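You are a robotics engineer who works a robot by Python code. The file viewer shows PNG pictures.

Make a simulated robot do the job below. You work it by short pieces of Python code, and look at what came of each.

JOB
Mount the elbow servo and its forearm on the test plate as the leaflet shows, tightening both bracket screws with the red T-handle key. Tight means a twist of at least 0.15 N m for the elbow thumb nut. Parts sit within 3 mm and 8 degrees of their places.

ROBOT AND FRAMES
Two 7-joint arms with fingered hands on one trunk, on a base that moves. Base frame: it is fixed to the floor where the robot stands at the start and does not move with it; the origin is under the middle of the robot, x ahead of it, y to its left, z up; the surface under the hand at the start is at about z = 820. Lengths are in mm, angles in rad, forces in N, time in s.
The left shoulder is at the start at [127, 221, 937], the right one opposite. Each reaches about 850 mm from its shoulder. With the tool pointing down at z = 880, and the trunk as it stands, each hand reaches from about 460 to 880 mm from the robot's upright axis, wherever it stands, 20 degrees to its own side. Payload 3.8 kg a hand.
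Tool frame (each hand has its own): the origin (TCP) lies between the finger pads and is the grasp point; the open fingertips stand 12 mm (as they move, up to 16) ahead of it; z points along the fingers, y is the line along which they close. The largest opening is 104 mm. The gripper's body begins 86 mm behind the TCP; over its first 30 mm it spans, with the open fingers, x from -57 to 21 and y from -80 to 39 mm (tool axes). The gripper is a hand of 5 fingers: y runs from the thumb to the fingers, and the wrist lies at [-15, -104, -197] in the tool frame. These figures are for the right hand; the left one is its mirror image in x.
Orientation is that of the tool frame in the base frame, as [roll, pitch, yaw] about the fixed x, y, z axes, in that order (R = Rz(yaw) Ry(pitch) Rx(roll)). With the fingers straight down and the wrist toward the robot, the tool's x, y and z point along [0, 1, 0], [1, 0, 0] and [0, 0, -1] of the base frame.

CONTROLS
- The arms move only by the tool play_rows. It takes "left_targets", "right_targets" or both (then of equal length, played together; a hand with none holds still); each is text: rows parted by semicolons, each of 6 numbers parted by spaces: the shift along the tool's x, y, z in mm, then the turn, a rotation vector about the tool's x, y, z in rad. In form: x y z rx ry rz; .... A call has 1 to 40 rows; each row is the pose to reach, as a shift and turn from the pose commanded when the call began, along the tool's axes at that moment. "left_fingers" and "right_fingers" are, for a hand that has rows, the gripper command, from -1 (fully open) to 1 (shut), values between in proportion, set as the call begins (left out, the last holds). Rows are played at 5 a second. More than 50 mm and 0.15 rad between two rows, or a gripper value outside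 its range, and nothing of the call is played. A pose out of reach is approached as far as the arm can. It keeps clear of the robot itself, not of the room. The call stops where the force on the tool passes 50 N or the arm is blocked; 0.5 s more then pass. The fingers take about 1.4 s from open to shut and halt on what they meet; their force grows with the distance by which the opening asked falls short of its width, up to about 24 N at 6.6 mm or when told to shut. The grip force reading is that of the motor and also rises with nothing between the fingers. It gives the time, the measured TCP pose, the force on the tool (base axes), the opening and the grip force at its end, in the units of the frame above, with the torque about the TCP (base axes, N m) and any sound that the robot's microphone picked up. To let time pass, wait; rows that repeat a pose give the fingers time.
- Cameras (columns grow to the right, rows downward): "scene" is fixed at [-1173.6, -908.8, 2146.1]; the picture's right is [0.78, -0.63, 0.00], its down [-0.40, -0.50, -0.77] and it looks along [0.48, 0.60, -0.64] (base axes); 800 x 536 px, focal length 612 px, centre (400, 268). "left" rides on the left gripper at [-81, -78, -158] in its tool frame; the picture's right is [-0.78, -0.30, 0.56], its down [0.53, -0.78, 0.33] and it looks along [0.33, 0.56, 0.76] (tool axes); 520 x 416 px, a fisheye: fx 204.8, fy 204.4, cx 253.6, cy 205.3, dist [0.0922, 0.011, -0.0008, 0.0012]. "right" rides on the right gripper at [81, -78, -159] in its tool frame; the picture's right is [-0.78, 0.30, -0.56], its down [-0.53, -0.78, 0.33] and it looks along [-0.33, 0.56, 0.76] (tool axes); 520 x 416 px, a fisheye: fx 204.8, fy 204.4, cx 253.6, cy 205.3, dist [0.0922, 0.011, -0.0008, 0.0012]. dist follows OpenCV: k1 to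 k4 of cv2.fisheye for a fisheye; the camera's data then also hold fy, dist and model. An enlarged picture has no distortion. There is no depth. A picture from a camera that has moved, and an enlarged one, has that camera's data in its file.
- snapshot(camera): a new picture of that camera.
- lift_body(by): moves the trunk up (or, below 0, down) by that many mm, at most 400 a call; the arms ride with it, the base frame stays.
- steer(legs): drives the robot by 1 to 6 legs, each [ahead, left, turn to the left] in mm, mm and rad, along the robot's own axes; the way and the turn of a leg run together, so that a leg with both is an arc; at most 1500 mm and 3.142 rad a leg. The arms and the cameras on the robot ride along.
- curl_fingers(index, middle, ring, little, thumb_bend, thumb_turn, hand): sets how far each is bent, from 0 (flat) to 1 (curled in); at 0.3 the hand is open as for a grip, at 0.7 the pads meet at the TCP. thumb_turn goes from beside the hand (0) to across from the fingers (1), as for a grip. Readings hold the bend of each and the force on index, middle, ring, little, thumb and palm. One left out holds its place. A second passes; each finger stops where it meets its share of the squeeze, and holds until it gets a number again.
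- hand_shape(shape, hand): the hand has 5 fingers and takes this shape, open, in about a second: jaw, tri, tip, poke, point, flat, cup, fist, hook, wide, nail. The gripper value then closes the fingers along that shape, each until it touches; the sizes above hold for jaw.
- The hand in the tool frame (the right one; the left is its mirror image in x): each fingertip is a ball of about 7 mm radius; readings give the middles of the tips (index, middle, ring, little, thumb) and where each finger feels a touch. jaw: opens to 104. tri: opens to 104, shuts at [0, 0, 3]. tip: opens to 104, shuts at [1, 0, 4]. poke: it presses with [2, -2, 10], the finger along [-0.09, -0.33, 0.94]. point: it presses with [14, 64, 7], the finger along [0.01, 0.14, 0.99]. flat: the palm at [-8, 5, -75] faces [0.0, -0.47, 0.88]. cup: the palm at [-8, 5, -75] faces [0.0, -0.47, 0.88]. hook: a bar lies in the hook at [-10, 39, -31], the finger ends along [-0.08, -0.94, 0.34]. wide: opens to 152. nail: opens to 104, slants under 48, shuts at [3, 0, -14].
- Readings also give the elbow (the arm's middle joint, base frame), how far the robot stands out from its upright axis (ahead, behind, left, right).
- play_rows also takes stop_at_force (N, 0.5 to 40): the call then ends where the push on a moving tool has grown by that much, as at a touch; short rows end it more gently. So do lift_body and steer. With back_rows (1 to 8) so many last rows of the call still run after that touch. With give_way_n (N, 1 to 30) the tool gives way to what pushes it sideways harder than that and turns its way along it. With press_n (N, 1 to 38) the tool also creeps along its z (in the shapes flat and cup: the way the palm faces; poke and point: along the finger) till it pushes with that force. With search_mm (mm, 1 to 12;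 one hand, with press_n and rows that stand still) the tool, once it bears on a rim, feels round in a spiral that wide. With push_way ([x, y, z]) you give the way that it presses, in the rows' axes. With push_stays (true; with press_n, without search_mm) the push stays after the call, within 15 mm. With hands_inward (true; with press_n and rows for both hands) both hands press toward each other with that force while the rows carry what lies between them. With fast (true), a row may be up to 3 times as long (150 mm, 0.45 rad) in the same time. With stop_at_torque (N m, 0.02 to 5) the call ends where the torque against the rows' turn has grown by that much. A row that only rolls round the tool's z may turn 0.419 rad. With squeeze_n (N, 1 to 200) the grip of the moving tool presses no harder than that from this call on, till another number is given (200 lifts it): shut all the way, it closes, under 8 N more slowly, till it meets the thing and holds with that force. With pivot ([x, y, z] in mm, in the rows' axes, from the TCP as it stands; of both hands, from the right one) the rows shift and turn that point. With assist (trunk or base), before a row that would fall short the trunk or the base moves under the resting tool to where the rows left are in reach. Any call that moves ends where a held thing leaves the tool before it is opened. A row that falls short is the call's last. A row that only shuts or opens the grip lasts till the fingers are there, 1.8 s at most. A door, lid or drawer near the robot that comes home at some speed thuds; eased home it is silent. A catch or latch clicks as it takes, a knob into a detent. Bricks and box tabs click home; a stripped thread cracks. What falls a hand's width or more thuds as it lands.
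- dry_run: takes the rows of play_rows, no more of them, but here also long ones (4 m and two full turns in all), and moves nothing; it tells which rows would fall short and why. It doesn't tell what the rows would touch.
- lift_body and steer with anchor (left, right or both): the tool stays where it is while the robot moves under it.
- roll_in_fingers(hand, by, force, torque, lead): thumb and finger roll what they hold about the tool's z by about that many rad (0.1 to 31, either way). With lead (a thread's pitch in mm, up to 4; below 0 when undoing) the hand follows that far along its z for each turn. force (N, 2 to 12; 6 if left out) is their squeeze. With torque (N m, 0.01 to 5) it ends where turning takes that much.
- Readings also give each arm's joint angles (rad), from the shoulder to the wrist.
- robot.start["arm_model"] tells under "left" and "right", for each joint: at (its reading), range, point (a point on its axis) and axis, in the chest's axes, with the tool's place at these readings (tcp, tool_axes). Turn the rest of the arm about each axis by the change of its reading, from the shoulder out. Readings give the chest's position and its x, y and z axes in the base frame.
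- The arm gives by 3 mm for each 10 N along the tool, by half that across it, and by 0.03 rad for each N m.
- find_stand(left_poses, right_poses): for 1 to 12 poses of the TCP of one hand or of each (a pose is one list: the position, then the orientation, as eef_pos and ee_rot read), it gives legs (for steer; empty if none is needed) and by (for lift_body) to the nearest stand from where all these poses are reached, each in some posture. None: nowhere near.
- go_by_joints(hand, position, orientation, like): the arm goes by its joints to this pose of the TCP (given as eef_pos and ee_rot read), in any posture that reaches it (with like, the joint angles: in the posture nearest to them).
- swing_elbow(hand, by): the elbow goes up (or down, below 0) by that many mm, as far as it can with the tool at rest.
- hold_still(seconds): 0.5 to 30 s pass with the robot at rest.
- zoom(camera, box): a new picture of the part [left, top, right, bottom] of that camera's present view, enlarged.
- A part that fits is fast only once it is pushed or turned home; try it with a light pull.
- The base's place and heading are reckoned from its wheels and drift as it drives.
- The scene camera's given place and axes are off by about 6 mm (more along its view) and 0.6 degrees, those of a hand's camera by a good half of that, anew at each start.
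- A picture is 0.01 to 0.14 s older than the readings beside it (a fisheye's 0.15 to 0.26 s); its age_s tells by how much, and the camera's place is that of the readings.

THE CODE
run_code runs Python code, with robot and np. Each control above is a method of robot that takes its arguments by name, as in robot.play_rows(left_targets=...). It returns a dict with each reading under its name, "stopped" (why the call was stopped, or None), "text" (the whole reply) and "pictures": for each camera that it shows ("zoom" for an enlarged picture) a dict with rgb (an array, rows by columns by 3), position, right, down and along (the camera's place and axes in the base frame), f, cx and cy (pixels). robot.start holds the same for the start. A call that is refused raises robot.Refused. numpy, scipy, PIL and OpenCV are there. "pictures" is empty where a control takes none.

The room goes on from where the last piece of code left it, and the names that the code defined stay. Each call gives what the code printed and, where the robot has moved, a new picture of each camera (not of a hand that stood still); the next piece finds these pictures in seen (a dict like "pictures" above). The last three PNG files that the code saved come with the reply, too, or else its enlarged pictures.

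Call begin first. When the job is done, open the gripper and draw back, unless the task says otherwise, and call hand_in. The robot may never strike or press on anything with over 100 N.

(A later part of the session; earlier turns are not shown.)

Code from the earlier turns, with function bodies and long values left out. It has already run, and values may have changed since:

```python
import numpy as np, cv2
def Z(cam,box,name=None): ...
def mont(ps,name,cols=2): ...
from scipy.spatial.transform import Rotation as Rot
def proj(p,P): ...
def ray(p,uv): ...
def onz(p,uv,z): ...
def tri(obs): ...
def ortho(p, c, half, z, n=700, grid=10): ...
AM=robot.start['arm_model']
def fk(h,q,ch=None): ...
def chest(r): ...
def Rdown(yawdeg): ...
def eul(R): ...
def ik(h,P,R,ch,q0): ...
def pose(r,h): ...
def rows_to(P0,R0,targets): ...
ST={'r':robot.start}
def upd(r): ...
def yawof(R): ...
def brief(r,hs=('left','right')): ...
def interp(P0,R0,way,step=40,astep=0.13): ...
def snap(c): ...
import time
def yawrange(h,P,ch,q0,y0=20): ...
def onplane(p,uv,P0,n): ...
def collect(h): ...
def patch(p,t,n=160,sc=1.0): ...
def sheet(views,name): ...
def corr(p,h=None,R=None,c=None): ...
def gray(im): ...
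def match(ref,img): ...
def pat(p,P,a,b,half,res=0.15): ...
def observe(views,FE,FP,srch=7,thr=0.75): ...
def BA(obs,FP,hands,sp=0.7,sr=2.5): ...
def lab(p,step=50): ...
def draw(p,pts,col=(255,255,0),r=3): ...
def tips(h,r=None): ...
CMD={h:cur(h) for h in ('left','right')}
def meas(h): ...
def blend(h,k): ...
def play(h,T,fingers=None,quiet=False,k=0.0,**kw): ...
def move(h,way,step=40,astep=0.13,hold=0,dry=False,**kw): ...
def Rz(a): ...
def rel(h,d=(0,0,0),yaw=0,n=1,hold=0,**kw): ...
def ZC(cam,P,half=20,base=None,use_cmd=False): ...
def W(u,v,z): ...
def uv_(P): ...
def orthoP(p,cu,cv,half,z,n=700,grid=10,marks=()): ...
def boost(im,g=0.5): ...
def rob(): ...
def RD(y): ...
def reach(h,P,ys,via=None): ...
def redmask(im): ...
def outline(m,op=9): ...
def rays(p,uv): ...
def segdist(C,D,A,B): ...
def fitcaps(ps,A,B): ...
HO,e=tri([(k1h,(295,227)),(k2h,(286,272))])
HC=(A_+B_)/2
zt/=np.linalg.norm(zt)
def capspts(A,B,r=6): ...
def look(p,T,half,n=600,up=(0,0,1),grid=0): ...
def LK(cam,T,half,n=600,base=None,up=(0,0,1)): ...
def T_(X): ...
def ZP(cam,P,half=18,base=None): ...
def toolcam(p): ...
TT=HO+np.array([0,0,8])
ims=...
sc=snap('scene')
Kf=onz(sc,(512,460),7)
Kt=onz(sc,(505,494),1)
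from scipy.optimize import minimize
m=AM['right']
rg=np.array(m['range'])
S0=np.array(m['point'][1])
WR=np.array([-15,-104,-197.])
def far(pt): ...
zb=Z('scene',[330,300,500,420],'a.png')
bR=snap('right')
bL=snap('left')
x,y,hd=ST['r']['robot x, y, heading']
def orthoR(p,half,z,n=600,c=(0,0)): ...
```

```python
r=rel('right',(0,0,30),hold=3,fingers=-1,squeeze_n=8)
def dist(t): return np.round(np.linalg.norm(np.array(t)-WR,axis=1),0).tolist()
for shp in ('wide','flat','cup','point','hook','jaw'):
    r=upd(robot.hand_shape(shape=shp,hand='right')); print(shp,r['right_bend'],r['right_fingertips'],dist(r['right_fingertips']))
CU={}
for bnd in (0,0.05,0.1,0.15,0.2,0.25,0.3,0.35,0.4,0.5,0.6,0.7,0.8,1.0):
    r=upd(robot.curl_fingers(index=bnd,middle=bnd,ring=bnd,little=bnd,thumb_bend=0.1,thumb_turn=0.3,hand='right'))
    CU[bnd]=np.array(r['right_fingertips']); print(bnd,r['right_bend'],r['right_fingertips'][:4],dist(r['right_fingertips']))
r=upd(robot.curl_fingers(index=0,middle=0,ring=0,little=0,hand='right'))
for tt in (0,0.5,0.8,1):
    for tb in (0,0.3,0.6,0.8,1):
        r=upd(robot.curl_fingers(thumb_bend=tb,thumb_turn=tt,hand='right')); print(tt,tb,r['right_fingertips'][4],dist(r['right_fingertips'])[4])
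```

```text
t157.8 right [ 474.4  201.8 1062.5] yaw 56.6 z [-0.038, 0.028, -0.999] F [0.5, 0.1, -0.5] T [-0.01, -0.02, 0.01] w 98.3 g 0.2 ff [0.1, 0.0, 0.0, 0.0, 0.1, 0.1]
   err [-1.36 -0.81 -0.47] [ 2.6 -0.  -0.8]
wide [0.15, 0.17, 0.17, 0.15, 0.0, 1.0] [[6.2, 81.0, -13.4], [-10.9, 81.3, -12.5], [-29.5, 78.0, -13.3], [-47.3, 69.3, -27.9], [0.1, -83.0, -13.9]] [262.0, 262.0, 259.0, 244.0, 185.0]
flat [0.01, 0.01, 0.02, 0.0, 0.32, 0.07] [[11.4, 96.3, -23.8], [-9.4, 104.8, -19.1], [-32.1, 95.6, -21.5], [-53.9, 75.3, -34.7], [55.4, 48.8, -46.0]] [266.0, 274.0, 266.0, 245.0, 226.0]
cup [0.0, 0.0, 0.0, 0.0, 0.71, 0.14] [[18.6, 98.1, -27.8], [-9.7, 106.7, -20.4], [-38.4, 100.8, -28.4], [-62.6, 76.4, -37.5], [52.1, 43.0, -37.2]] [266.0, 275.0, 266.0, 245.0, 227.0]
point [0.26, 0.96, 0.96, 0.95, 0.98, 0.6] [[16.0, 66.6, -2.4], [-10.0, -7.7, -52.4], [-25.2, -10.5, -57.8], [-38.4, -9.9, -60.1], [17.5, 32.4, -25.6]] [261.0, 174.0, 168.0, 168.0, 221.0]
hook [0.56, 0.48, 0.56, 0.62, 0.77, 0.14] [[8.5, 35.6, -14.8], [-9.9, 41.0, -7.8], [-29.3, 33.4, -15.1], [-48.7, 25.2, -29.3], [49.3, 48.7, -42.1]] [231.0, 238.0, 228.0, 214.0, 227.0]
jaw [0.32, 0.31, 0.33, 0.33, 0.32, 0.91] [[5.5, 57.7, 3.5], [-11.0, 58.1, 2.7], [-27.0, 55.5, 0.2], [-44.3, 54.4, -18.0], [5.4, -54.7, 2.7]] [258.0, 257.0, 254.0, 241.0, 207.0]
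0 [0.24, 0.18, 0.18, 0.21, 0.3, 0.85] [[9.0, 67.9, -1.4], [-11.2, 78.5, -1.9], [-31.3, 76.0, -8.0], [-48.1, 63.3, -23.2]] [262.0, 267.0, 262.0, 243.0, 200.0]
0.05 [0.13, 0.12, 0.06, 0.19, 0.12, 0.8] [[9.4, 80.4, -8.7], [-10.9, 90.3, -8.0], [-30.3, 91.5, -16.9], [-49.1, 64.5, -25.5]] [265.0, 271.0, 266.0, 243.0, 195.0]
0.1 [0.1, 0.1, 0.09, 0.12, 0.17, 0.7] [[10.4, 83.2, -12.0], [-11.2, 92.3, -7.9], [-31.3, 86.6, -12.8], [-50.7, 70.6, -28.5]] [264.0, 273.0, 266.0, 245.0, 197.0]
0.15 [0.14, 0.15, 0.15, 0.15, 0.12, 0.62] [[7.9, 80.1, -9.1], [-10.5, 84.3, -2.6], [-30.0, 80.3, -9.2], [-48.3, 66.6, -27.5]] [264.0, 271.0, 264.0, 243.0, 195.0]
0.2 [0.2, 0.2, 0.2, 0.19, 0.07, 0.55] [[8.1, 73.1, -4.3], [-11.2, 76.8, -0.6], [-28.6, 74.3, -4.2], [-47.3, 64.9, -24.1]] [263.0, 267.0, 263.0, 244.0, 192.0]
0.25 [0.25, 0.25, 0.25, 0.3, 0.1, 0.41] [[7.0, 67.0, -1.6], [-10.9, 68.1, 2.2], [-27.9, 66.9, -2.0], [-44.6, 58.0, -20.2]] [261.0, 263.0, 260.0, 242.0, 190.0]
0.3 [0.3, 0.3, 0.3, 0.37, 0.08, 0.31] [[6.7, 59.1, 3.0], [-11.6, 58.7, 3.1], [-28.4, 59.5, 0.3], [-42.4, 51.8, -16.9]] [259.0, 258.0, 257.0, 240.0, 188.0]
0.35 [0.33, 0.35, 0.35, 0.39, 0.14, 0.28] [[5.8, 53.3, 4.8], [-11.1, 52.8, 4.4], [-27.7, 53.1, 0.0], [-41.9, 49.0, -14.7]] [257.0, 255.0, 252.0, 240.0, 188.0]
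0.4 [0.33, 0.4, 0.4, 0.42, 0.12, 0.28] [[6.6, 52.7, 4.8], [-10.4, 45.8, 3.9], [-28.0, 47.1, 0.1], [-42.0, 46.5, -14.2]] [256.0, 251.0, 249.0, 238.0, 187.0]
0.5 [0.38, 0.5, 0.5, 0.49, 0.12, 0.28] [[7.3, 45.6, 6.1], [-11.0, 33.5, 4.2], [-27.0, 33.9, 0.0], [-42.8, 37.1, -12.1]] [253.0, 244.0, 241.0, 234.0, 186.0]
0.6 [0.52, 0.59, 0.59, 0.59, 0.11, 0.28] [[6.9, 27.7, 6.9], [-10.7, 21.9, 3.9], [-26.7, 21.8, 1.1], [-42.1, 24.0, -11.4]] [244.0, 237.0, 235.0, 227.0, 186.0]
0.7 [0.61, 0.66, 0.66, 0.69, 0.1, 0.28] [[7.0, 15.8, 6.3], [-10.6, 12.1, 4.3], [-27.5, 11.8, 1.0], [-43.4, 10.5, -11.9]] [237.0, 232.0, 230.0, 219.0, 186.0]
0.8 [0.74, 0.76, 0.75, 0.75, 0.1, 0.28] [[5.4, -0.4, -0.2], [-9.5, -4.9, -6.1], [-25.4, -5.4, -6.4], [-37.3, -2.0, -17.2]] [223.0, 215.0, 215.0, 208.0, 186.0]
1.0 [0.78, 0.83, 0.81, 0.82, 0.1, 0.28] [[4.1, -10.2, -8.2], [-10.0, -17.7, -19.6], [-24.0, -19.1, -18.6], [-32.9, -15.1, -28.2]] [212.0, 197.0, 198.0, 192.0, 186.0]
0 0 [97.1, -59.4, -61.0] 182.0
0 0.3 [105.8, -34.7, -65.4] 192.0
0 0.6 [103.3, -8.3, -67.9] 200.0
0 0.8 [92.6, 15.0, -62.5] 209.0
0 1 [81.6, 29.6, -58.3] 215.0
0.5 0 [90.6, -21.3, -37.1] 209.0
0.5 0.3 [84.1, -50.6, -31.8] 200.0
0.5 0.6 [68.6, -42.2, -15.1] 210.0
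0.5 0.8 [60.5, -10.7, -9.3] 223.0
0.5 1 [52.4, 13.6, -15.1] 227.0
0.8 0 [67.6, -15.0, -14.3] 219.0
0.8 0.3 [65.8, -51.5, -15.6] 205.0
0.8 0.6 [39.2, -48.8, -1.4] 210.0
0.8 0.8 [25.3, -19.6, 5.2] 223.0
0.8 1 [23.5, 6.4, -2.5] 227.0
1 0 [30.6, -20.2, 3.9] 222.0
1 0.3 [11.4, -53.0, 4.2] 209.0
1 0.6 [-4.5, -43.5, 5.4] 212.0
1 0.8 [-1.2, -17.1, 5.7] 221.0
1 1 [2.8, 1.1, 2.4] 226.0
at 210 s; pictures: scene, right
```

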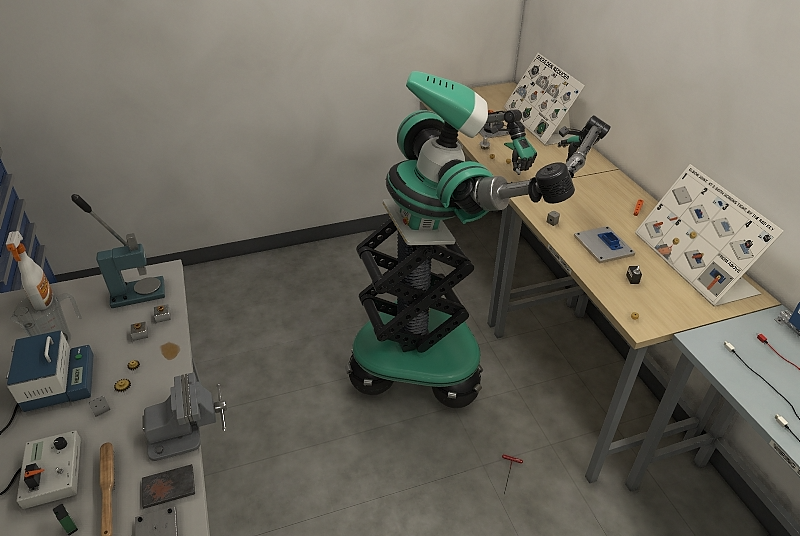

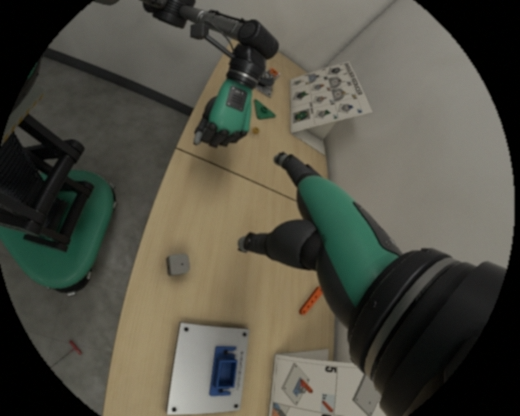

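```python
upd(robot.hand_shape(shape='jaw',hand='right')); rel('right',hold=1,fingers=-1,squeeze_n=200,quiet=True)
move('left',(W(-160,500,1060),RD(-40)))
move('right',(W(-140,60,1060),RD(20)))
r=upd(robot.steer(legs=[[-260,0,0]])); print(r['stopped'],rob())
r=upd(robot.lift_body(by=-200)); print(r['text'])
for h in CMD: CMD[h]=meas(h)
ch=chest(r); print('shoulder',ch[0]+ch[1]@S0)
```

```text
t213.1 left [ 510.1  529.3 1060.8] yaw -59.7 z [-0.003, -0.003, -1.0] F [0.3, 0.0, -0.1] T [0.0, 0.03, -0.01] w 96.3 g 0.0 ff [0.1, 0.0, 0.0, 0.0, 0.0, 0.0]
   err [-2.21 -1.87  0.8 ] [-2.5  3.2 -0.8]
t215.1 right [ 381.5  109.9 1060.2] yaw 0.2 z [0.005, 0.002, -1.0] F [0.4, -0.5, 0.1] T [0.01, -0.01, 0.0] w 97.3 g 0.0 ff [0.0, 0.0, 0.0, 0.0, 0.0, 0.1]
   err [-1.32 -0.28  0.2 ] [ 2.  -4.6 -1. ]
None (array([-841.2 ,  292.98]), np.float64(0.2767307450650911))
time_s: 220.4
left_eef_pos: [268.1, 611.1, 892.8]
left_ee_rot: [3.137, 0.001, 0.525]
left_force: [-0.4, -0.2, -0.8]
left_wrist_torque: [-0.03, -0.01, 0.0]
left_grip_width: 96.3
left_gripper_force: 0.1
left_shape: fist
left_bend: [1.0, 1.0, 1.0, 1.0, 0.85, 0.84]
left_finger forces: [0.0, 0.0, 0.1, 0.1, 0.0, 0.0]
left_fingertips: [[-5.8, -6.2, -58.0], [10.3, -6.7, -57.2], [25.5, -9.7, -61.8], [36.7, -9.8, -67.5], [-20.0, 18.6, -19.5]]
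left_joint angles: [1.663, 1.129, -0.199, 2.318, 1.838, -1.803, 0.435]
left_elbow: [228.3, 924.9, 840.6]
right_eef_pos: [138.0, 192.4, 892.9]
right_ee_rot: [3.141, 0.004, 1.57]
right_force: [-0.3, 0.6, 0.4]
right_wrist_torque: [-0.01, -0.02, 0.03]
right_grip_width: 97.3
right_gripper_force: 0.1
right_shape: jaw
right_bend: [0.3, 0.3, 0.3, 0.31, 0.35, 0.97]
right_finger forces: [0.0, 0.0, 0.0, 0.0, 0.1, 0.0]
right_fingertips: [[5.5, 58.2, 2.3], [-11.0, 60.1, 3.7], [-28.5, 60.3, -0.5], [-43.2, 56.1, -17.8], [0.1, -58.5, 0.9]]
right_joint angles: [0.642, 1.689, 0.702, 2.327, 1.909, -1.487, 0.55]
right_elbow: [-211.3, 28.0, 926.7]
right hand out of reach, approached as far as the arm can: row 1
trunk travel left (down, up): [0.0, 456.0]
robot x, y, heading: [-199.0, 566.0, -0.339]
stands out: [522.0, 391.0, 562.0, 579.0]
chest position: [-89.2, 527.0, 892.4]
chest axes: [[0.8105, -0.2894, -0.5092], [0.3362, 0.9418, 0.0], [0.4795, -0.1712, 0.8607]]
shoulder [-131.31  307.37  872.41]
at 220 s; pictures: scene, right, left
```

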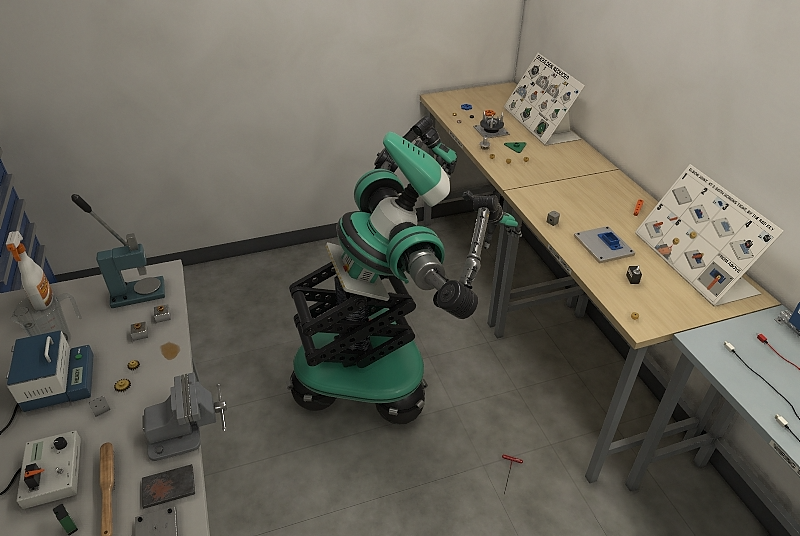

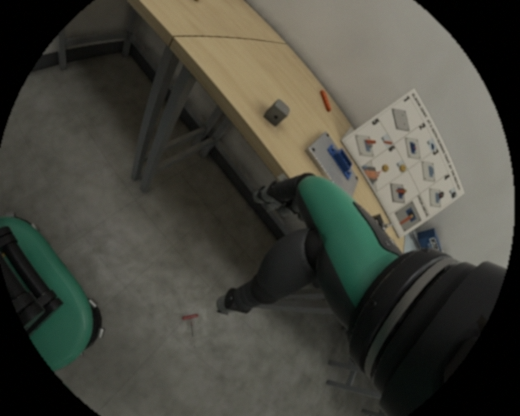

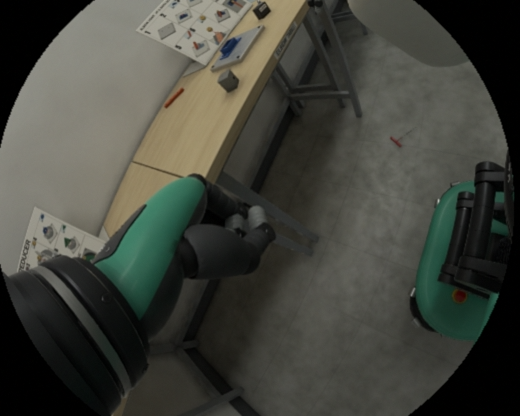

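```python
def RB():
    x,y,hd=ST['r']['robot x, y, heading']; return np.array([x,y,0.]),Rot.from_euler('z',hd).as_matrix()
def toW(p): o,R=RB(); return o+R@np.asarray(p,float)
def toR(P): o,R=RB(); return R.T@(np.asarray(P,float)-o)
ch=chest(ST['r']); SH=toR(ch[0]+ch[1]@S0); print(SH)
TM=np.array([-10.,80,-8]); Lt=TM-WR; Lt[0]=0; Lt/=np.linalg.norm(Lt); Nt=np.array([0,-Lt[2],Lt[1]]); BT=np.column_stack([Lt,Nt,np.cross(Lt,Nt)])
print(Lt,Nt)
def hang(F,phi,a=None):
    # F: fingertip middle (robot frame); phi: azimuth of the palm side; a: axis
    F=np.asarray(F,float)
    if a is None: a=F-SH
    a=np.asarray(a,float)/np.linalg.norm(a); n=np.array([np.cos(np.radians(phi)),np.sin(np.radians(phi)),0]); n-=a*(a@n); n/=np.linalg.norm(n)
    R=np.column_stack([a,n,np.cross(a,n)])@BT.T
    o,Rr=RB(); return toW(F-R@TM),Rr@R
def dr(h,way):
    P0,R0=CMD[h]; return robot.dry_run(**{h+'_targets':rows_to(P0,R0,way)})['text'].split('\n')[0]
def rad_(d,az=-50): return SH[:2]+d*np.array([np.cos(np.radians(az)),np.sin(np.radians(az))])
for phi in (180,135,90,45):
    way=[hang([*rad_(380),500],phi,(0.5,-0.3,-1)),hang([*rad_(300),250],phi),hang([*rad_(250),100],phi)]
    print(phi,dr('right',way))
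```

```text
[ 149.85 -221.4   872.41]
[0.   0.7  0.72] [ 0.   -0.72  0.7 ]
180 right hand would fall short: row 1, 2, 3 (row 1: joint 4 at its end (1 is at the shoulder); short by 367.0 mm and 0.436 rad; another posture of the arm reaches the last pose; with assist the robot looks for a place from which the rows are in reach)
135 right hand would fall short: row 1, 2, 3 (row 1: joint 4 at its end (1 is at the shoulder); short by 354.0 mm and 0.908 rad; another posture of the arm reaches the last pose; with assist the robot looks for a place from which the rows are in reach)
90 right hand would fall short: row 1, 2, 3 (row 1: joint 4 at its end (1 is at the shoulder); short by 330.0 mm and 1.501 rad; another posture of the arm reaches the last pose; with assist the robot looks for a place from which the rows are in reach)
45 right hand would fall short: row 1, 2, 3 (row 1: joint 4 at its end (1 is at the shoulder); short by 321.0 mm and 2.007 rad; another posture of the arm reaches the last pose; with assist the robot looks for a place from which the rows are in reach)
at 223 s; pictures: scene
```

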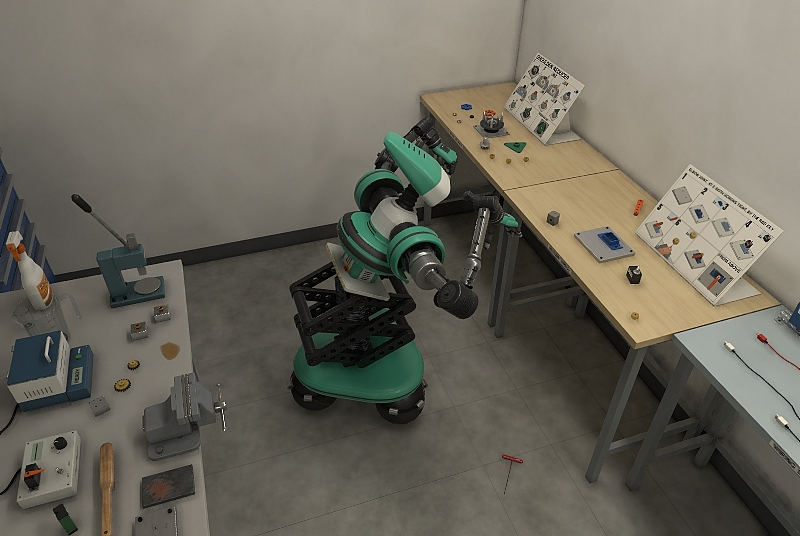

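```python
qc=np.array(ST['r']['right_joint angles'])
for phi in (180,135,90,45,0,-45,-90):
    P,R=hang([*rad_(280),150],phi)
    q,e=ik('right',P,R,ch,np.array([0.5,0.4,0.3,0.9,1.2,0,0.]));  q,e=ik('right',P,R,ch,q)
    print(phi,q,round(e,3),[toR(p).round(0).tolist() for p in fk('right',q,ch)[2][3:6:2]])
P,R=hang([*rad_(280),150],90); qh,e=ik('right',P,R,ch,np.array([0.5,0.4,0.3,0.9,1.2,0,0.]))
way=[]
for t in np.linspace(0,1,9)[1:]:
    q=qc+(qh-qc)*t; P,R,pts=fk('right',q,ch); way.append((P,R)); print(toR(P),toR(pts[3]),toR(pts[5]))
print(dr('right',way))
```

```text
180 [-0.01  0.34  0.07  1.41  0.03 -0.79  0.09] 0.0 [[32.0, -319.0, 622.0], [268.0, -368.0, 398.0]]
135 [ 0.03  0.1   0.31  1.41  0.11 -0.76  0.49] 0.0 [[34.0, -259.0, 605.0], [265.0, -366.0, 396.0]]
90 [ 0.04  0.04  0.37  1.41  0.2  -0.69  1.17] 0.0 [[37.0, -243.0, 602.0], [264.0, -363.0, 395.0]]
45 [ 0.09 -0.07  0.49  1.41  0.2  -0.62  1.75] 0.0 [[49.0, -215.0, 597.0], [265.0, -359.0, 395.0]]
0 [ 0.45  0.97 -1.12  1.4   2.83  0.63  1.49] 0.042 [[145.0, -448.0, 685.0], [260.0, -359.0, 390.0]]
-45 [ 0.02  0.53 -0.2   1.4   2.83  0.63  1.49] 0.042 [[48.0, -363.0, 636.0], [267.0, -354.0, 390.0]]
-90 [ 0.03  0.6  -0.24  1.41 -0.15 -0.74 -0.88] 0.0 [[55.0, -379.0, 644.0], [273.0, -363.0, 398.0]]
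[ 510.4  -282.35  888.12] [ 172.32 -514.02  865.57] [ 387.98 -357.86 1059.37]
[ 568.22 -343.87  850.08] [ 170.   -505.98  803.21] [ 421.58 -423.39  999.02]
[ 604.7  -410.78  773.85] [ 158.86 -485.47  744.47] [ 441.94 -476.29  912.51]
[ 610.84 -466.61  663.72] [ 140.15 -453.37  692.74] [ 444.11 -509.07  806.58]
[ 582.1  -496.54  532.35] [ 115.86 -411.1   650.94] [ 425.48 -515.99  690.8 ]
[ 520.2  -490.61  397.15] [  88.58 -360.49  621.23] [ 386.39 -493.73  576.32]
[ 432.87 -445.01  275.7 ] [  61.28 -303.77  604.9 ] [ 330.33 -441.79  474.43]
[ 332.09 -361.58  182.2 ] [  37.   -243.42  602.27] [ 263.6  -362.59  395.1 ]
every row is in reach
at 225 s; pictures: scene
```

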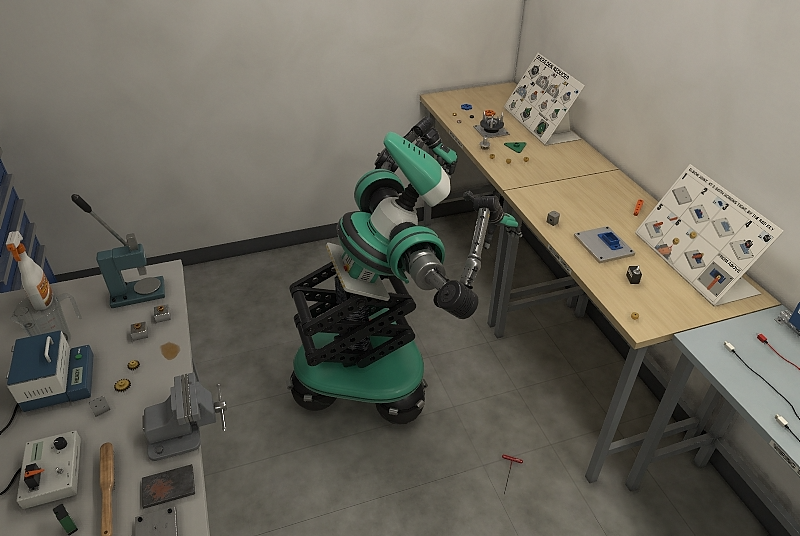

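```python
SW=toW(SH); way=[]
for t in np.linspace(0,1,9)[1:]:
    q=qc+(qh-qc)*t; P,R,pts=fk('right',q,ch); Rr=Rz(-28*np.sin(np.pi*t)); P=SW+Rr@(P-SW); R=Rr@R; way.append((P,R)); print(toR(P),toR(P+R@np.array([0,70,10])))
t=dr('right',way); print(t)
if 'every row' in t:
    move('right',way[:4]); r=move('right',way[4:],hold=1); print(r['right_joint angles'],toR(r['right_elbow']),r['trunk travel left (down, up)'])
```

```text
[ 492.79 -348.32  888.12] [ 563.43 -351.45  888.4 ]
[ 502.01 -478.34  850.08] [ 565.54 -509.25  852.89]
[ 476.5  -590.26  773.85] [ 524.75 -641.93  772.33]
[ 441.76 -654.33  663.72] [ 473.36 -716.77  653.55]
[ 418.74 -657.57  532.35] [ 437.43 -722.76  512.31]
[ 407.12 -600.15  397.15] [ 418.37 -663.75  368.36]
[ 386.36 -493.73  275.7 ] [ 395.19 -554.25  240.2 ]
[ 332.09 -361.58  182.2 ] [ 342.21 -418.58  141.58]
every row is in reach
t230.4 right [   2.4 -199.1  659.9] yaw -87.9 z [0.655, 0.054, -0.754] F [-0.9, 0.1, -0.3] T [-0.01, 0.01, -0.02] w 97.3 g 0.0 ff [0.0, 0.0, 0.0, 0.0, 0.0, 0.0]
   err [ 2.37 -1.1  -3.82] [ 1.5 -0.4  1.1]
t234.7 right [ -2.6 116.3 181. ] yaw -101.9 z [0.357, 0.374, -0.856] F [-0.7, 0.2, 0.0] T [0.01, -0.02, 0.0] w 97.3 g 0.1 ff [0.0, 0.0, 0.0, 0.0, 0.0, 0.0]
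   err [ 3.45  1.74 -1.2 ] [-1.1 -0.5  2.8]
[-0.01, 0.22, 0.171, 1.431, 0.201, -0.667, 1.44] [  27.81 -288.47  609.7 ] [0.0, 456.0]
at 235 s; pictures: scene, right
```

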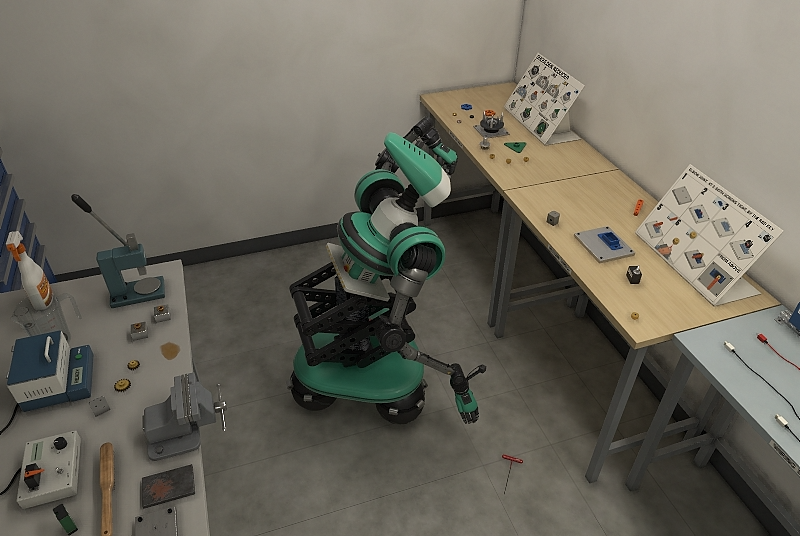

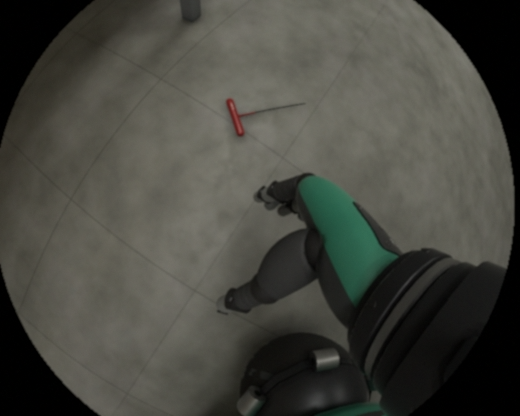

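```python
r=upd(robot.curl_fingers(index=0,middle=0.3,ring=0,little=0.1,thumb_bend=0.8,thumb_turn=1,hand='right'))
r=upd(robot.hold_still(seconds=1)); print(r['right_bend'],r['right_fingertips'],dist(r['right_fingertips']))
import re
def short(t):
    if 'every row' in t: return 'OK'
    return t[t.index('row'):][:110]
t0=time.time()
for phi in (135,90,45):
    for d in (200,160,130,100):
        for z in (7,):
            way=[hang([*rad_(240),100],phi),hang([*rad_(d),40],phi),hang([*rad_(d),20],phi),hang([*rad_(d),z],phi)]
            P,R=way[-1]
            print(phi,d,z,'wrist dist %.1f'%np.linalg.norm(P+R@WR-SW),short(dr('right',way)))
print(time.time()-t0)
```

```text
[0.01, 0.3, 0.01, 0.08, 0.86, 0.81] [[11.8, 96.3, -24.5], [-11.0, 60.1, 3.7], [-31.5, 96.7, -24.2], [-50.4, 71.1, -30.0], [7.0, 2.9, -0.7]] [266.0, 259.0, 265.0, 245.0, 225.0]
135 200 7 wrist dist 624.5 OK
135 160 7 wrist dist 616.3 OK
135 130 7 wrist dist 611.4 OK
135 100 7 wrist dist 607.4 OK
90 200 7 wrist dist 624.5 OK
90 160 7 wrist dist 616.3 OK
90 130 7 wrist dist 611.4 OK
90 100 7 wrist dist 607.4 OK
45 200 7 wrist dist 624.5 OK
45 160 7 wrist dist 616.3 OK
45 130 7 wrist dist 611.4 OK
45 100 7 wrist dist 607.4 OK
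1.8865556716918945
at 239 s; pictures: scene, right
```

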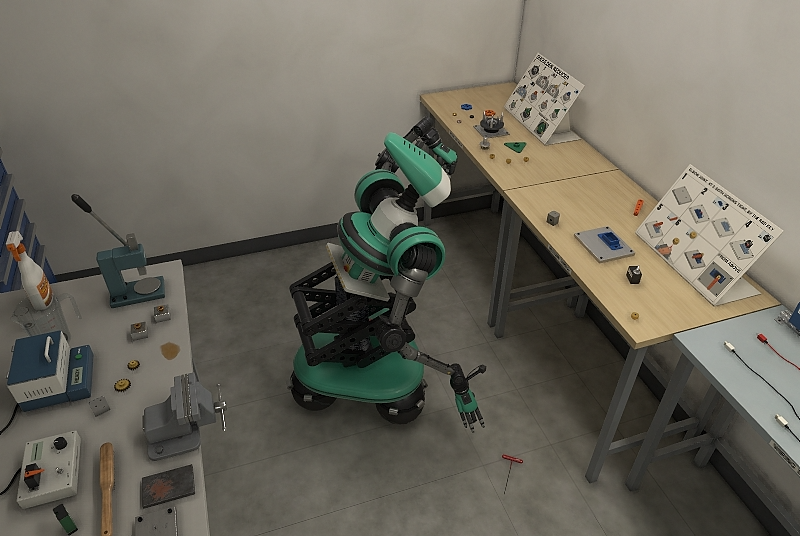

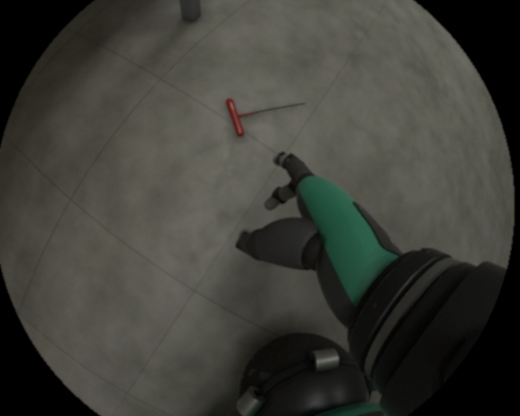

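```python
def ftips(h='right',n=1):
    r=ST['r']; return np.array(r[h+'_fingertips'])
ims=[]
def shot(P=None,half=50):
    Pm,Rm=meas('right'); T=Pm+Rm@(np.array([-5,90,-25.]) if P is None else np.array(P,float))
    return [lab(boost(LK('right',T,half,450),.6)),lab(boost(LK('scene',T+np.array([0,0,30]),90,450),.6))]
for shp in ('cup','flat'):
    r=upd(robot.hand_shape(shape=shp,hand='right')); r=upd(robot.hold_still(seconds=1)); print(shp,r['right_bend'],r['right_fingertips']); ims+=shot()
for shp in ('cup','point','tip'):
    r=upd(robot.hand_shape(shape=shp,hand='right'))
    for i in range(2): r=upd(robot.curl_fingers(index=0,middle=0,ring=0,little=0,hand='right'))
    print(shp,'+curl',r['right_bend'],r['right_fingertips'])
r=upd(robot.hand_shape(shape='cup',hand='right'))
for g in (-0.5,0,0.5,1,-1):
    r=rel('right',hold=3,fingers=g,quiet=True); print('cup',g,r['right_bend'],r['right_fingertips'])
mont(ims,'a.png',2)
```

```text
cup [0.0, 0.0, 0.0, 0.0, 0.79, 0.25] [[19.4, 97.3, -25.4], [-9.1, 108.4, -20.8], [-37.8, 100.1, -26.1], [-63.7, 74.6, -36.0], [53.1, 40.5, -34.3]]
flat [0.0, 0.0, 0.0, 0.0, 0.7, 0.0] [[11.1, 94.6, -23.1], [-10.1, 105.8, -18.9], [-32.3, 95.9, -24.1], [-55.0, 75.5, -35.9], [41.7, 57.4, -46.9]]
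cup +curl [0.0, 0.0, 0.0, 0.0, 0.34, 0.24] [[11.6, 96.1, -25.0], [-11.1, 106.0, -21.0], [-32.6, 97.4, -25.3], [-55.0, 77.4, -37.1], [54.4, 40.6, -35.0]]
point +curl [0.0, 0.56, 0.56, 0.67, 1.0, 0.56] [[12.3, 99.1, -27.0], [-10.1, 31.0, -5.6], [-28.1, 29.7, -9.7], [-43.2, 20.0, -23.7], [18.8, 33.3, -27.7]]
tip +curl [0.05, 0.43, 0.53, 0.6, 0.33, 0.97] [[11.1, 93.0, -20.3], [-11.4, 44.4, -4.3], [-28.0, 33.9, -10.1], [-42.3, 27.1, -21.4], [0.3, -58.4, 1.8]]
cup -0.5 [0.04, 0.03, 0.03, 0.07, 0.79, 0.25] [[17.9, 92.5, -21.4], [-9.9, 101.5, -14.2], [-36.2, 93.6, -19.4], [-62.2, 69.6, -29.6], [52.8, 40.5, -34.8]]
cup 0 [0.12, 0.09, 0.11, 0.15, 0.74, 0.25] [[17.7, 84.4, -13.7], [-10.0, 92.7, -7.5], [-36.1, 84.4, -13.5], [-60.9, 64.0, -24.4], [53.7, 40.7, -35.5]]
cup 0.5 [0.22, 0.18, 0.2, 0.32, 0.75, 0.25] [[16.2, 72.3, -3.7], [-9.9, 80.3, 0.6], [-35.1, 72.0, -4.7], [-58.4, 51.3, -16.6], [53.5, 40.5, -35.0]]
cup 1 [0.63, 0.59, 0.63, 0.7, 0.74, 0.2] [[9.3, 21.7, -2.6], [-10.2, 20.8, 4.8], [-27.6, 18.2, -0.7], [-47.4, 12.6, -17.5], [53.5, 40.5, -35.0]]
cup -1 [0.0, 0.0, 0.0, 0.0, 0.75, 0.25] [[20.2, 99.0, -28.0], [-9.7, 110.7, -24.3], [-38.2, 100.6, -28.6], [-64.1, 74.1, -35.0], [53.5, 40.5, -35.0]]
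at 264 s; pictures: scene, right, a.png
```

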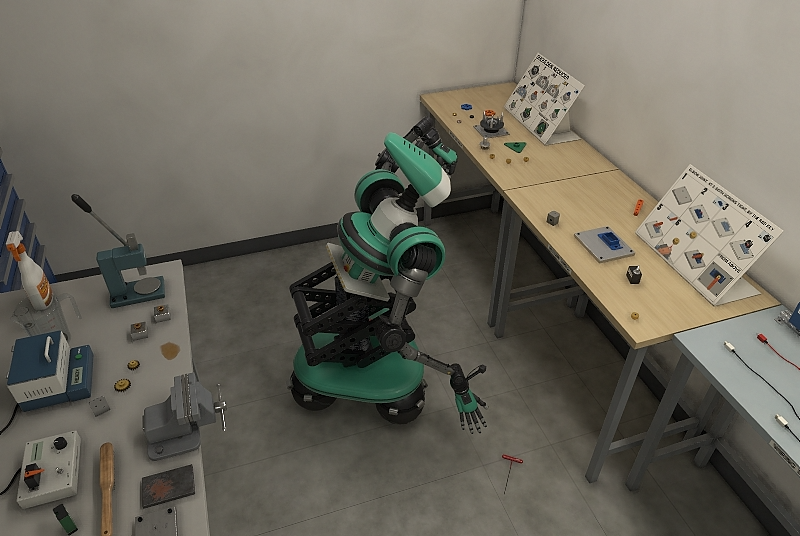

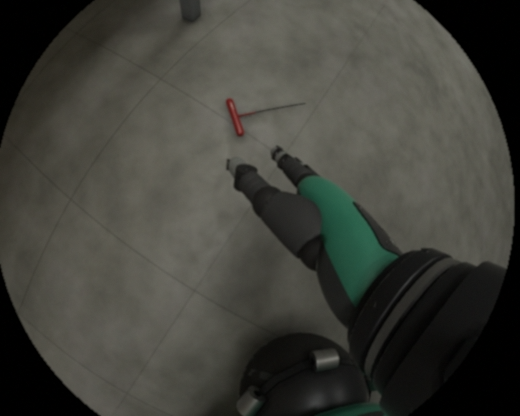

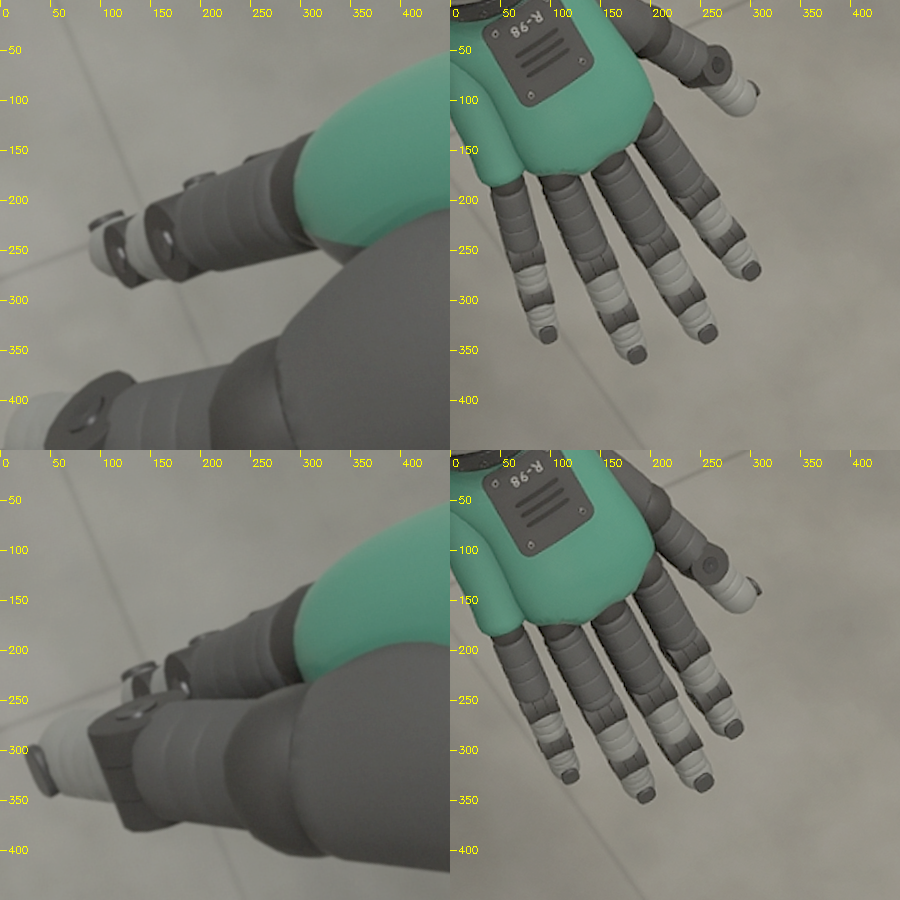

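```python
Kc=np.array([44,-106,6.])
kf=ZC('right',Kc+np.array([-50,-35,0]),55)
im=ortho(kf,(-10,-140),110,6,n=800,grid=20)
im2=ortho(ZC('right',Kc,28),(44,-106),55,6,n=800,grid=10)
mont([boost(im,.7),boost(im2,.7)],'a.png')
b_=snap('scene'); 
im=b_['rgb'].copy()
for P in [(-397,-96,0)]+[(-397+330*np.cos(a),-96+330*np.sin(a),0) for a in np.linspace(0,6.28,24)]:
    u,v=proj(b_,P); cv2.circle(im,(int(u),int(v)),2,(255,255,0),-1)
mont([im],'b.png',1)
```

```text
at 264 s; pictures: a.png, b.png
```

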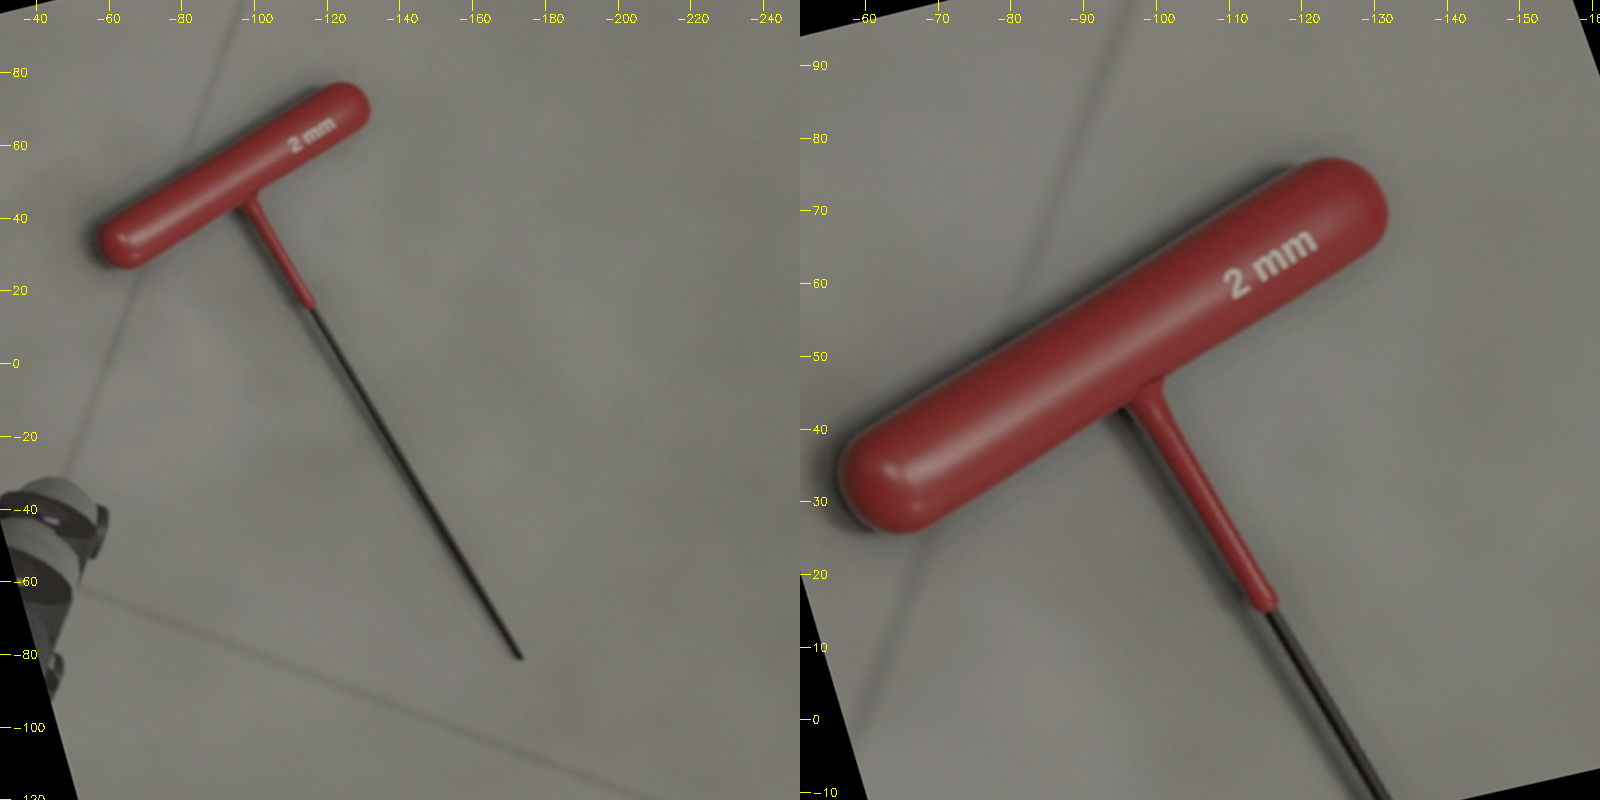

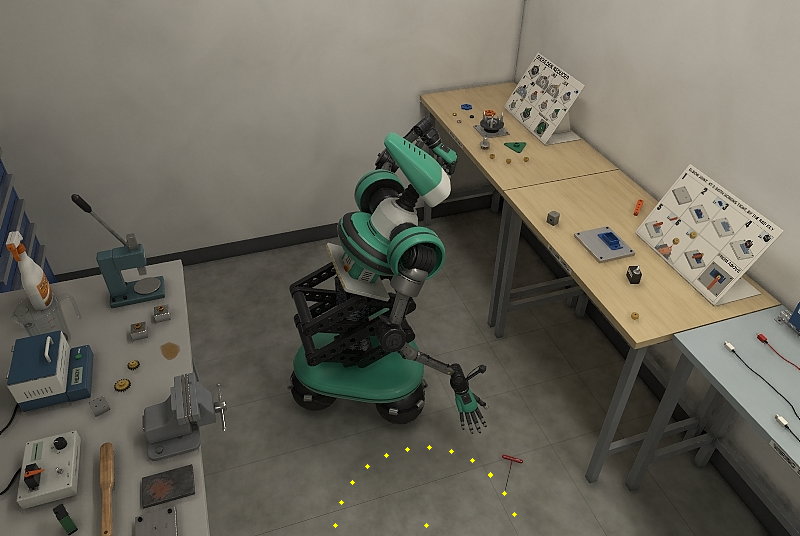

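```python
def resync():
    for h in CMD: CMD[h]=meas(h)
def drive_to(o,hd):
    x,y,h0=ST['r']['robot x, y, heading']; dh=np.radians(hd)-h0
    legs=[]
    if abs(dh)>0.01: legs.append([0,0,float(dh)]); h0=np.radians(hd)
    d=Rot.from_euler('z',-h0).as_matrix()@np.array([o[0]-x,o[1]-y,0])
    legs.append([float(d[0]),float(d[1]),0])
    r=upd(robot.steer(legs=legs)); resync(); print(r['stopped'],r['robot x, y, heading'],rob(),r['stands out']); return r
r=upd(robot.steer(legs=[[-40,-400,0]])); resync(); print(r['stopped'],rob())
```

```text
None (array([-878.39, -103.88]), np.float64(-0.12433971152648127))
at 267 s; pictures: scene, right, left
```

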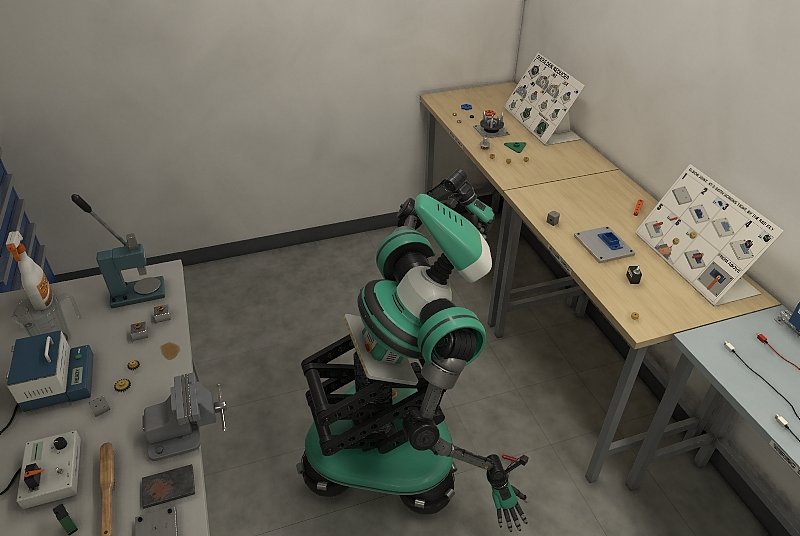

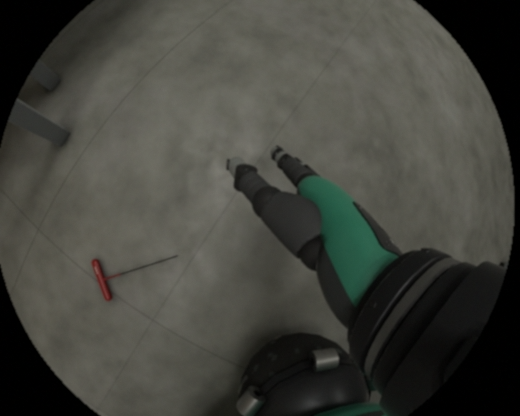

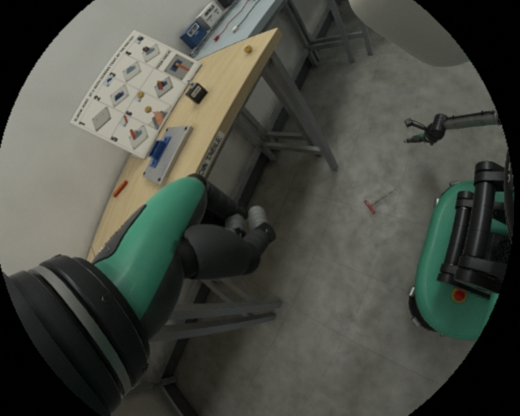

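```python
r=upd(robot.steer(legs=[[10,-290,0]])); resync(); print(r['stopped'],rob())
tgt=np.array([-399.4,-60.5])-30*np.array([np.cos(np.radians(30.8)),np.sin(np.radians(30.8))])
r=drive_to(tgt,30.8)
kf=ZC('right',toW((340,-260,6)),70)
mont([boost(orthoR(kf,120,6,800,(340,-260)),.7)],'a.png',1)
```

```text
None (array([-867.47, -402.26]), np.float64(-1.098367963248883))
None [-428.6, -73.8, 0.526] (array([-841.91, -386.74]), np.float64(49.8375800238813)) [485.0, 371.0, 561.0, 476.0]
at 273 s; pictures: scene, right, left, a.png
```

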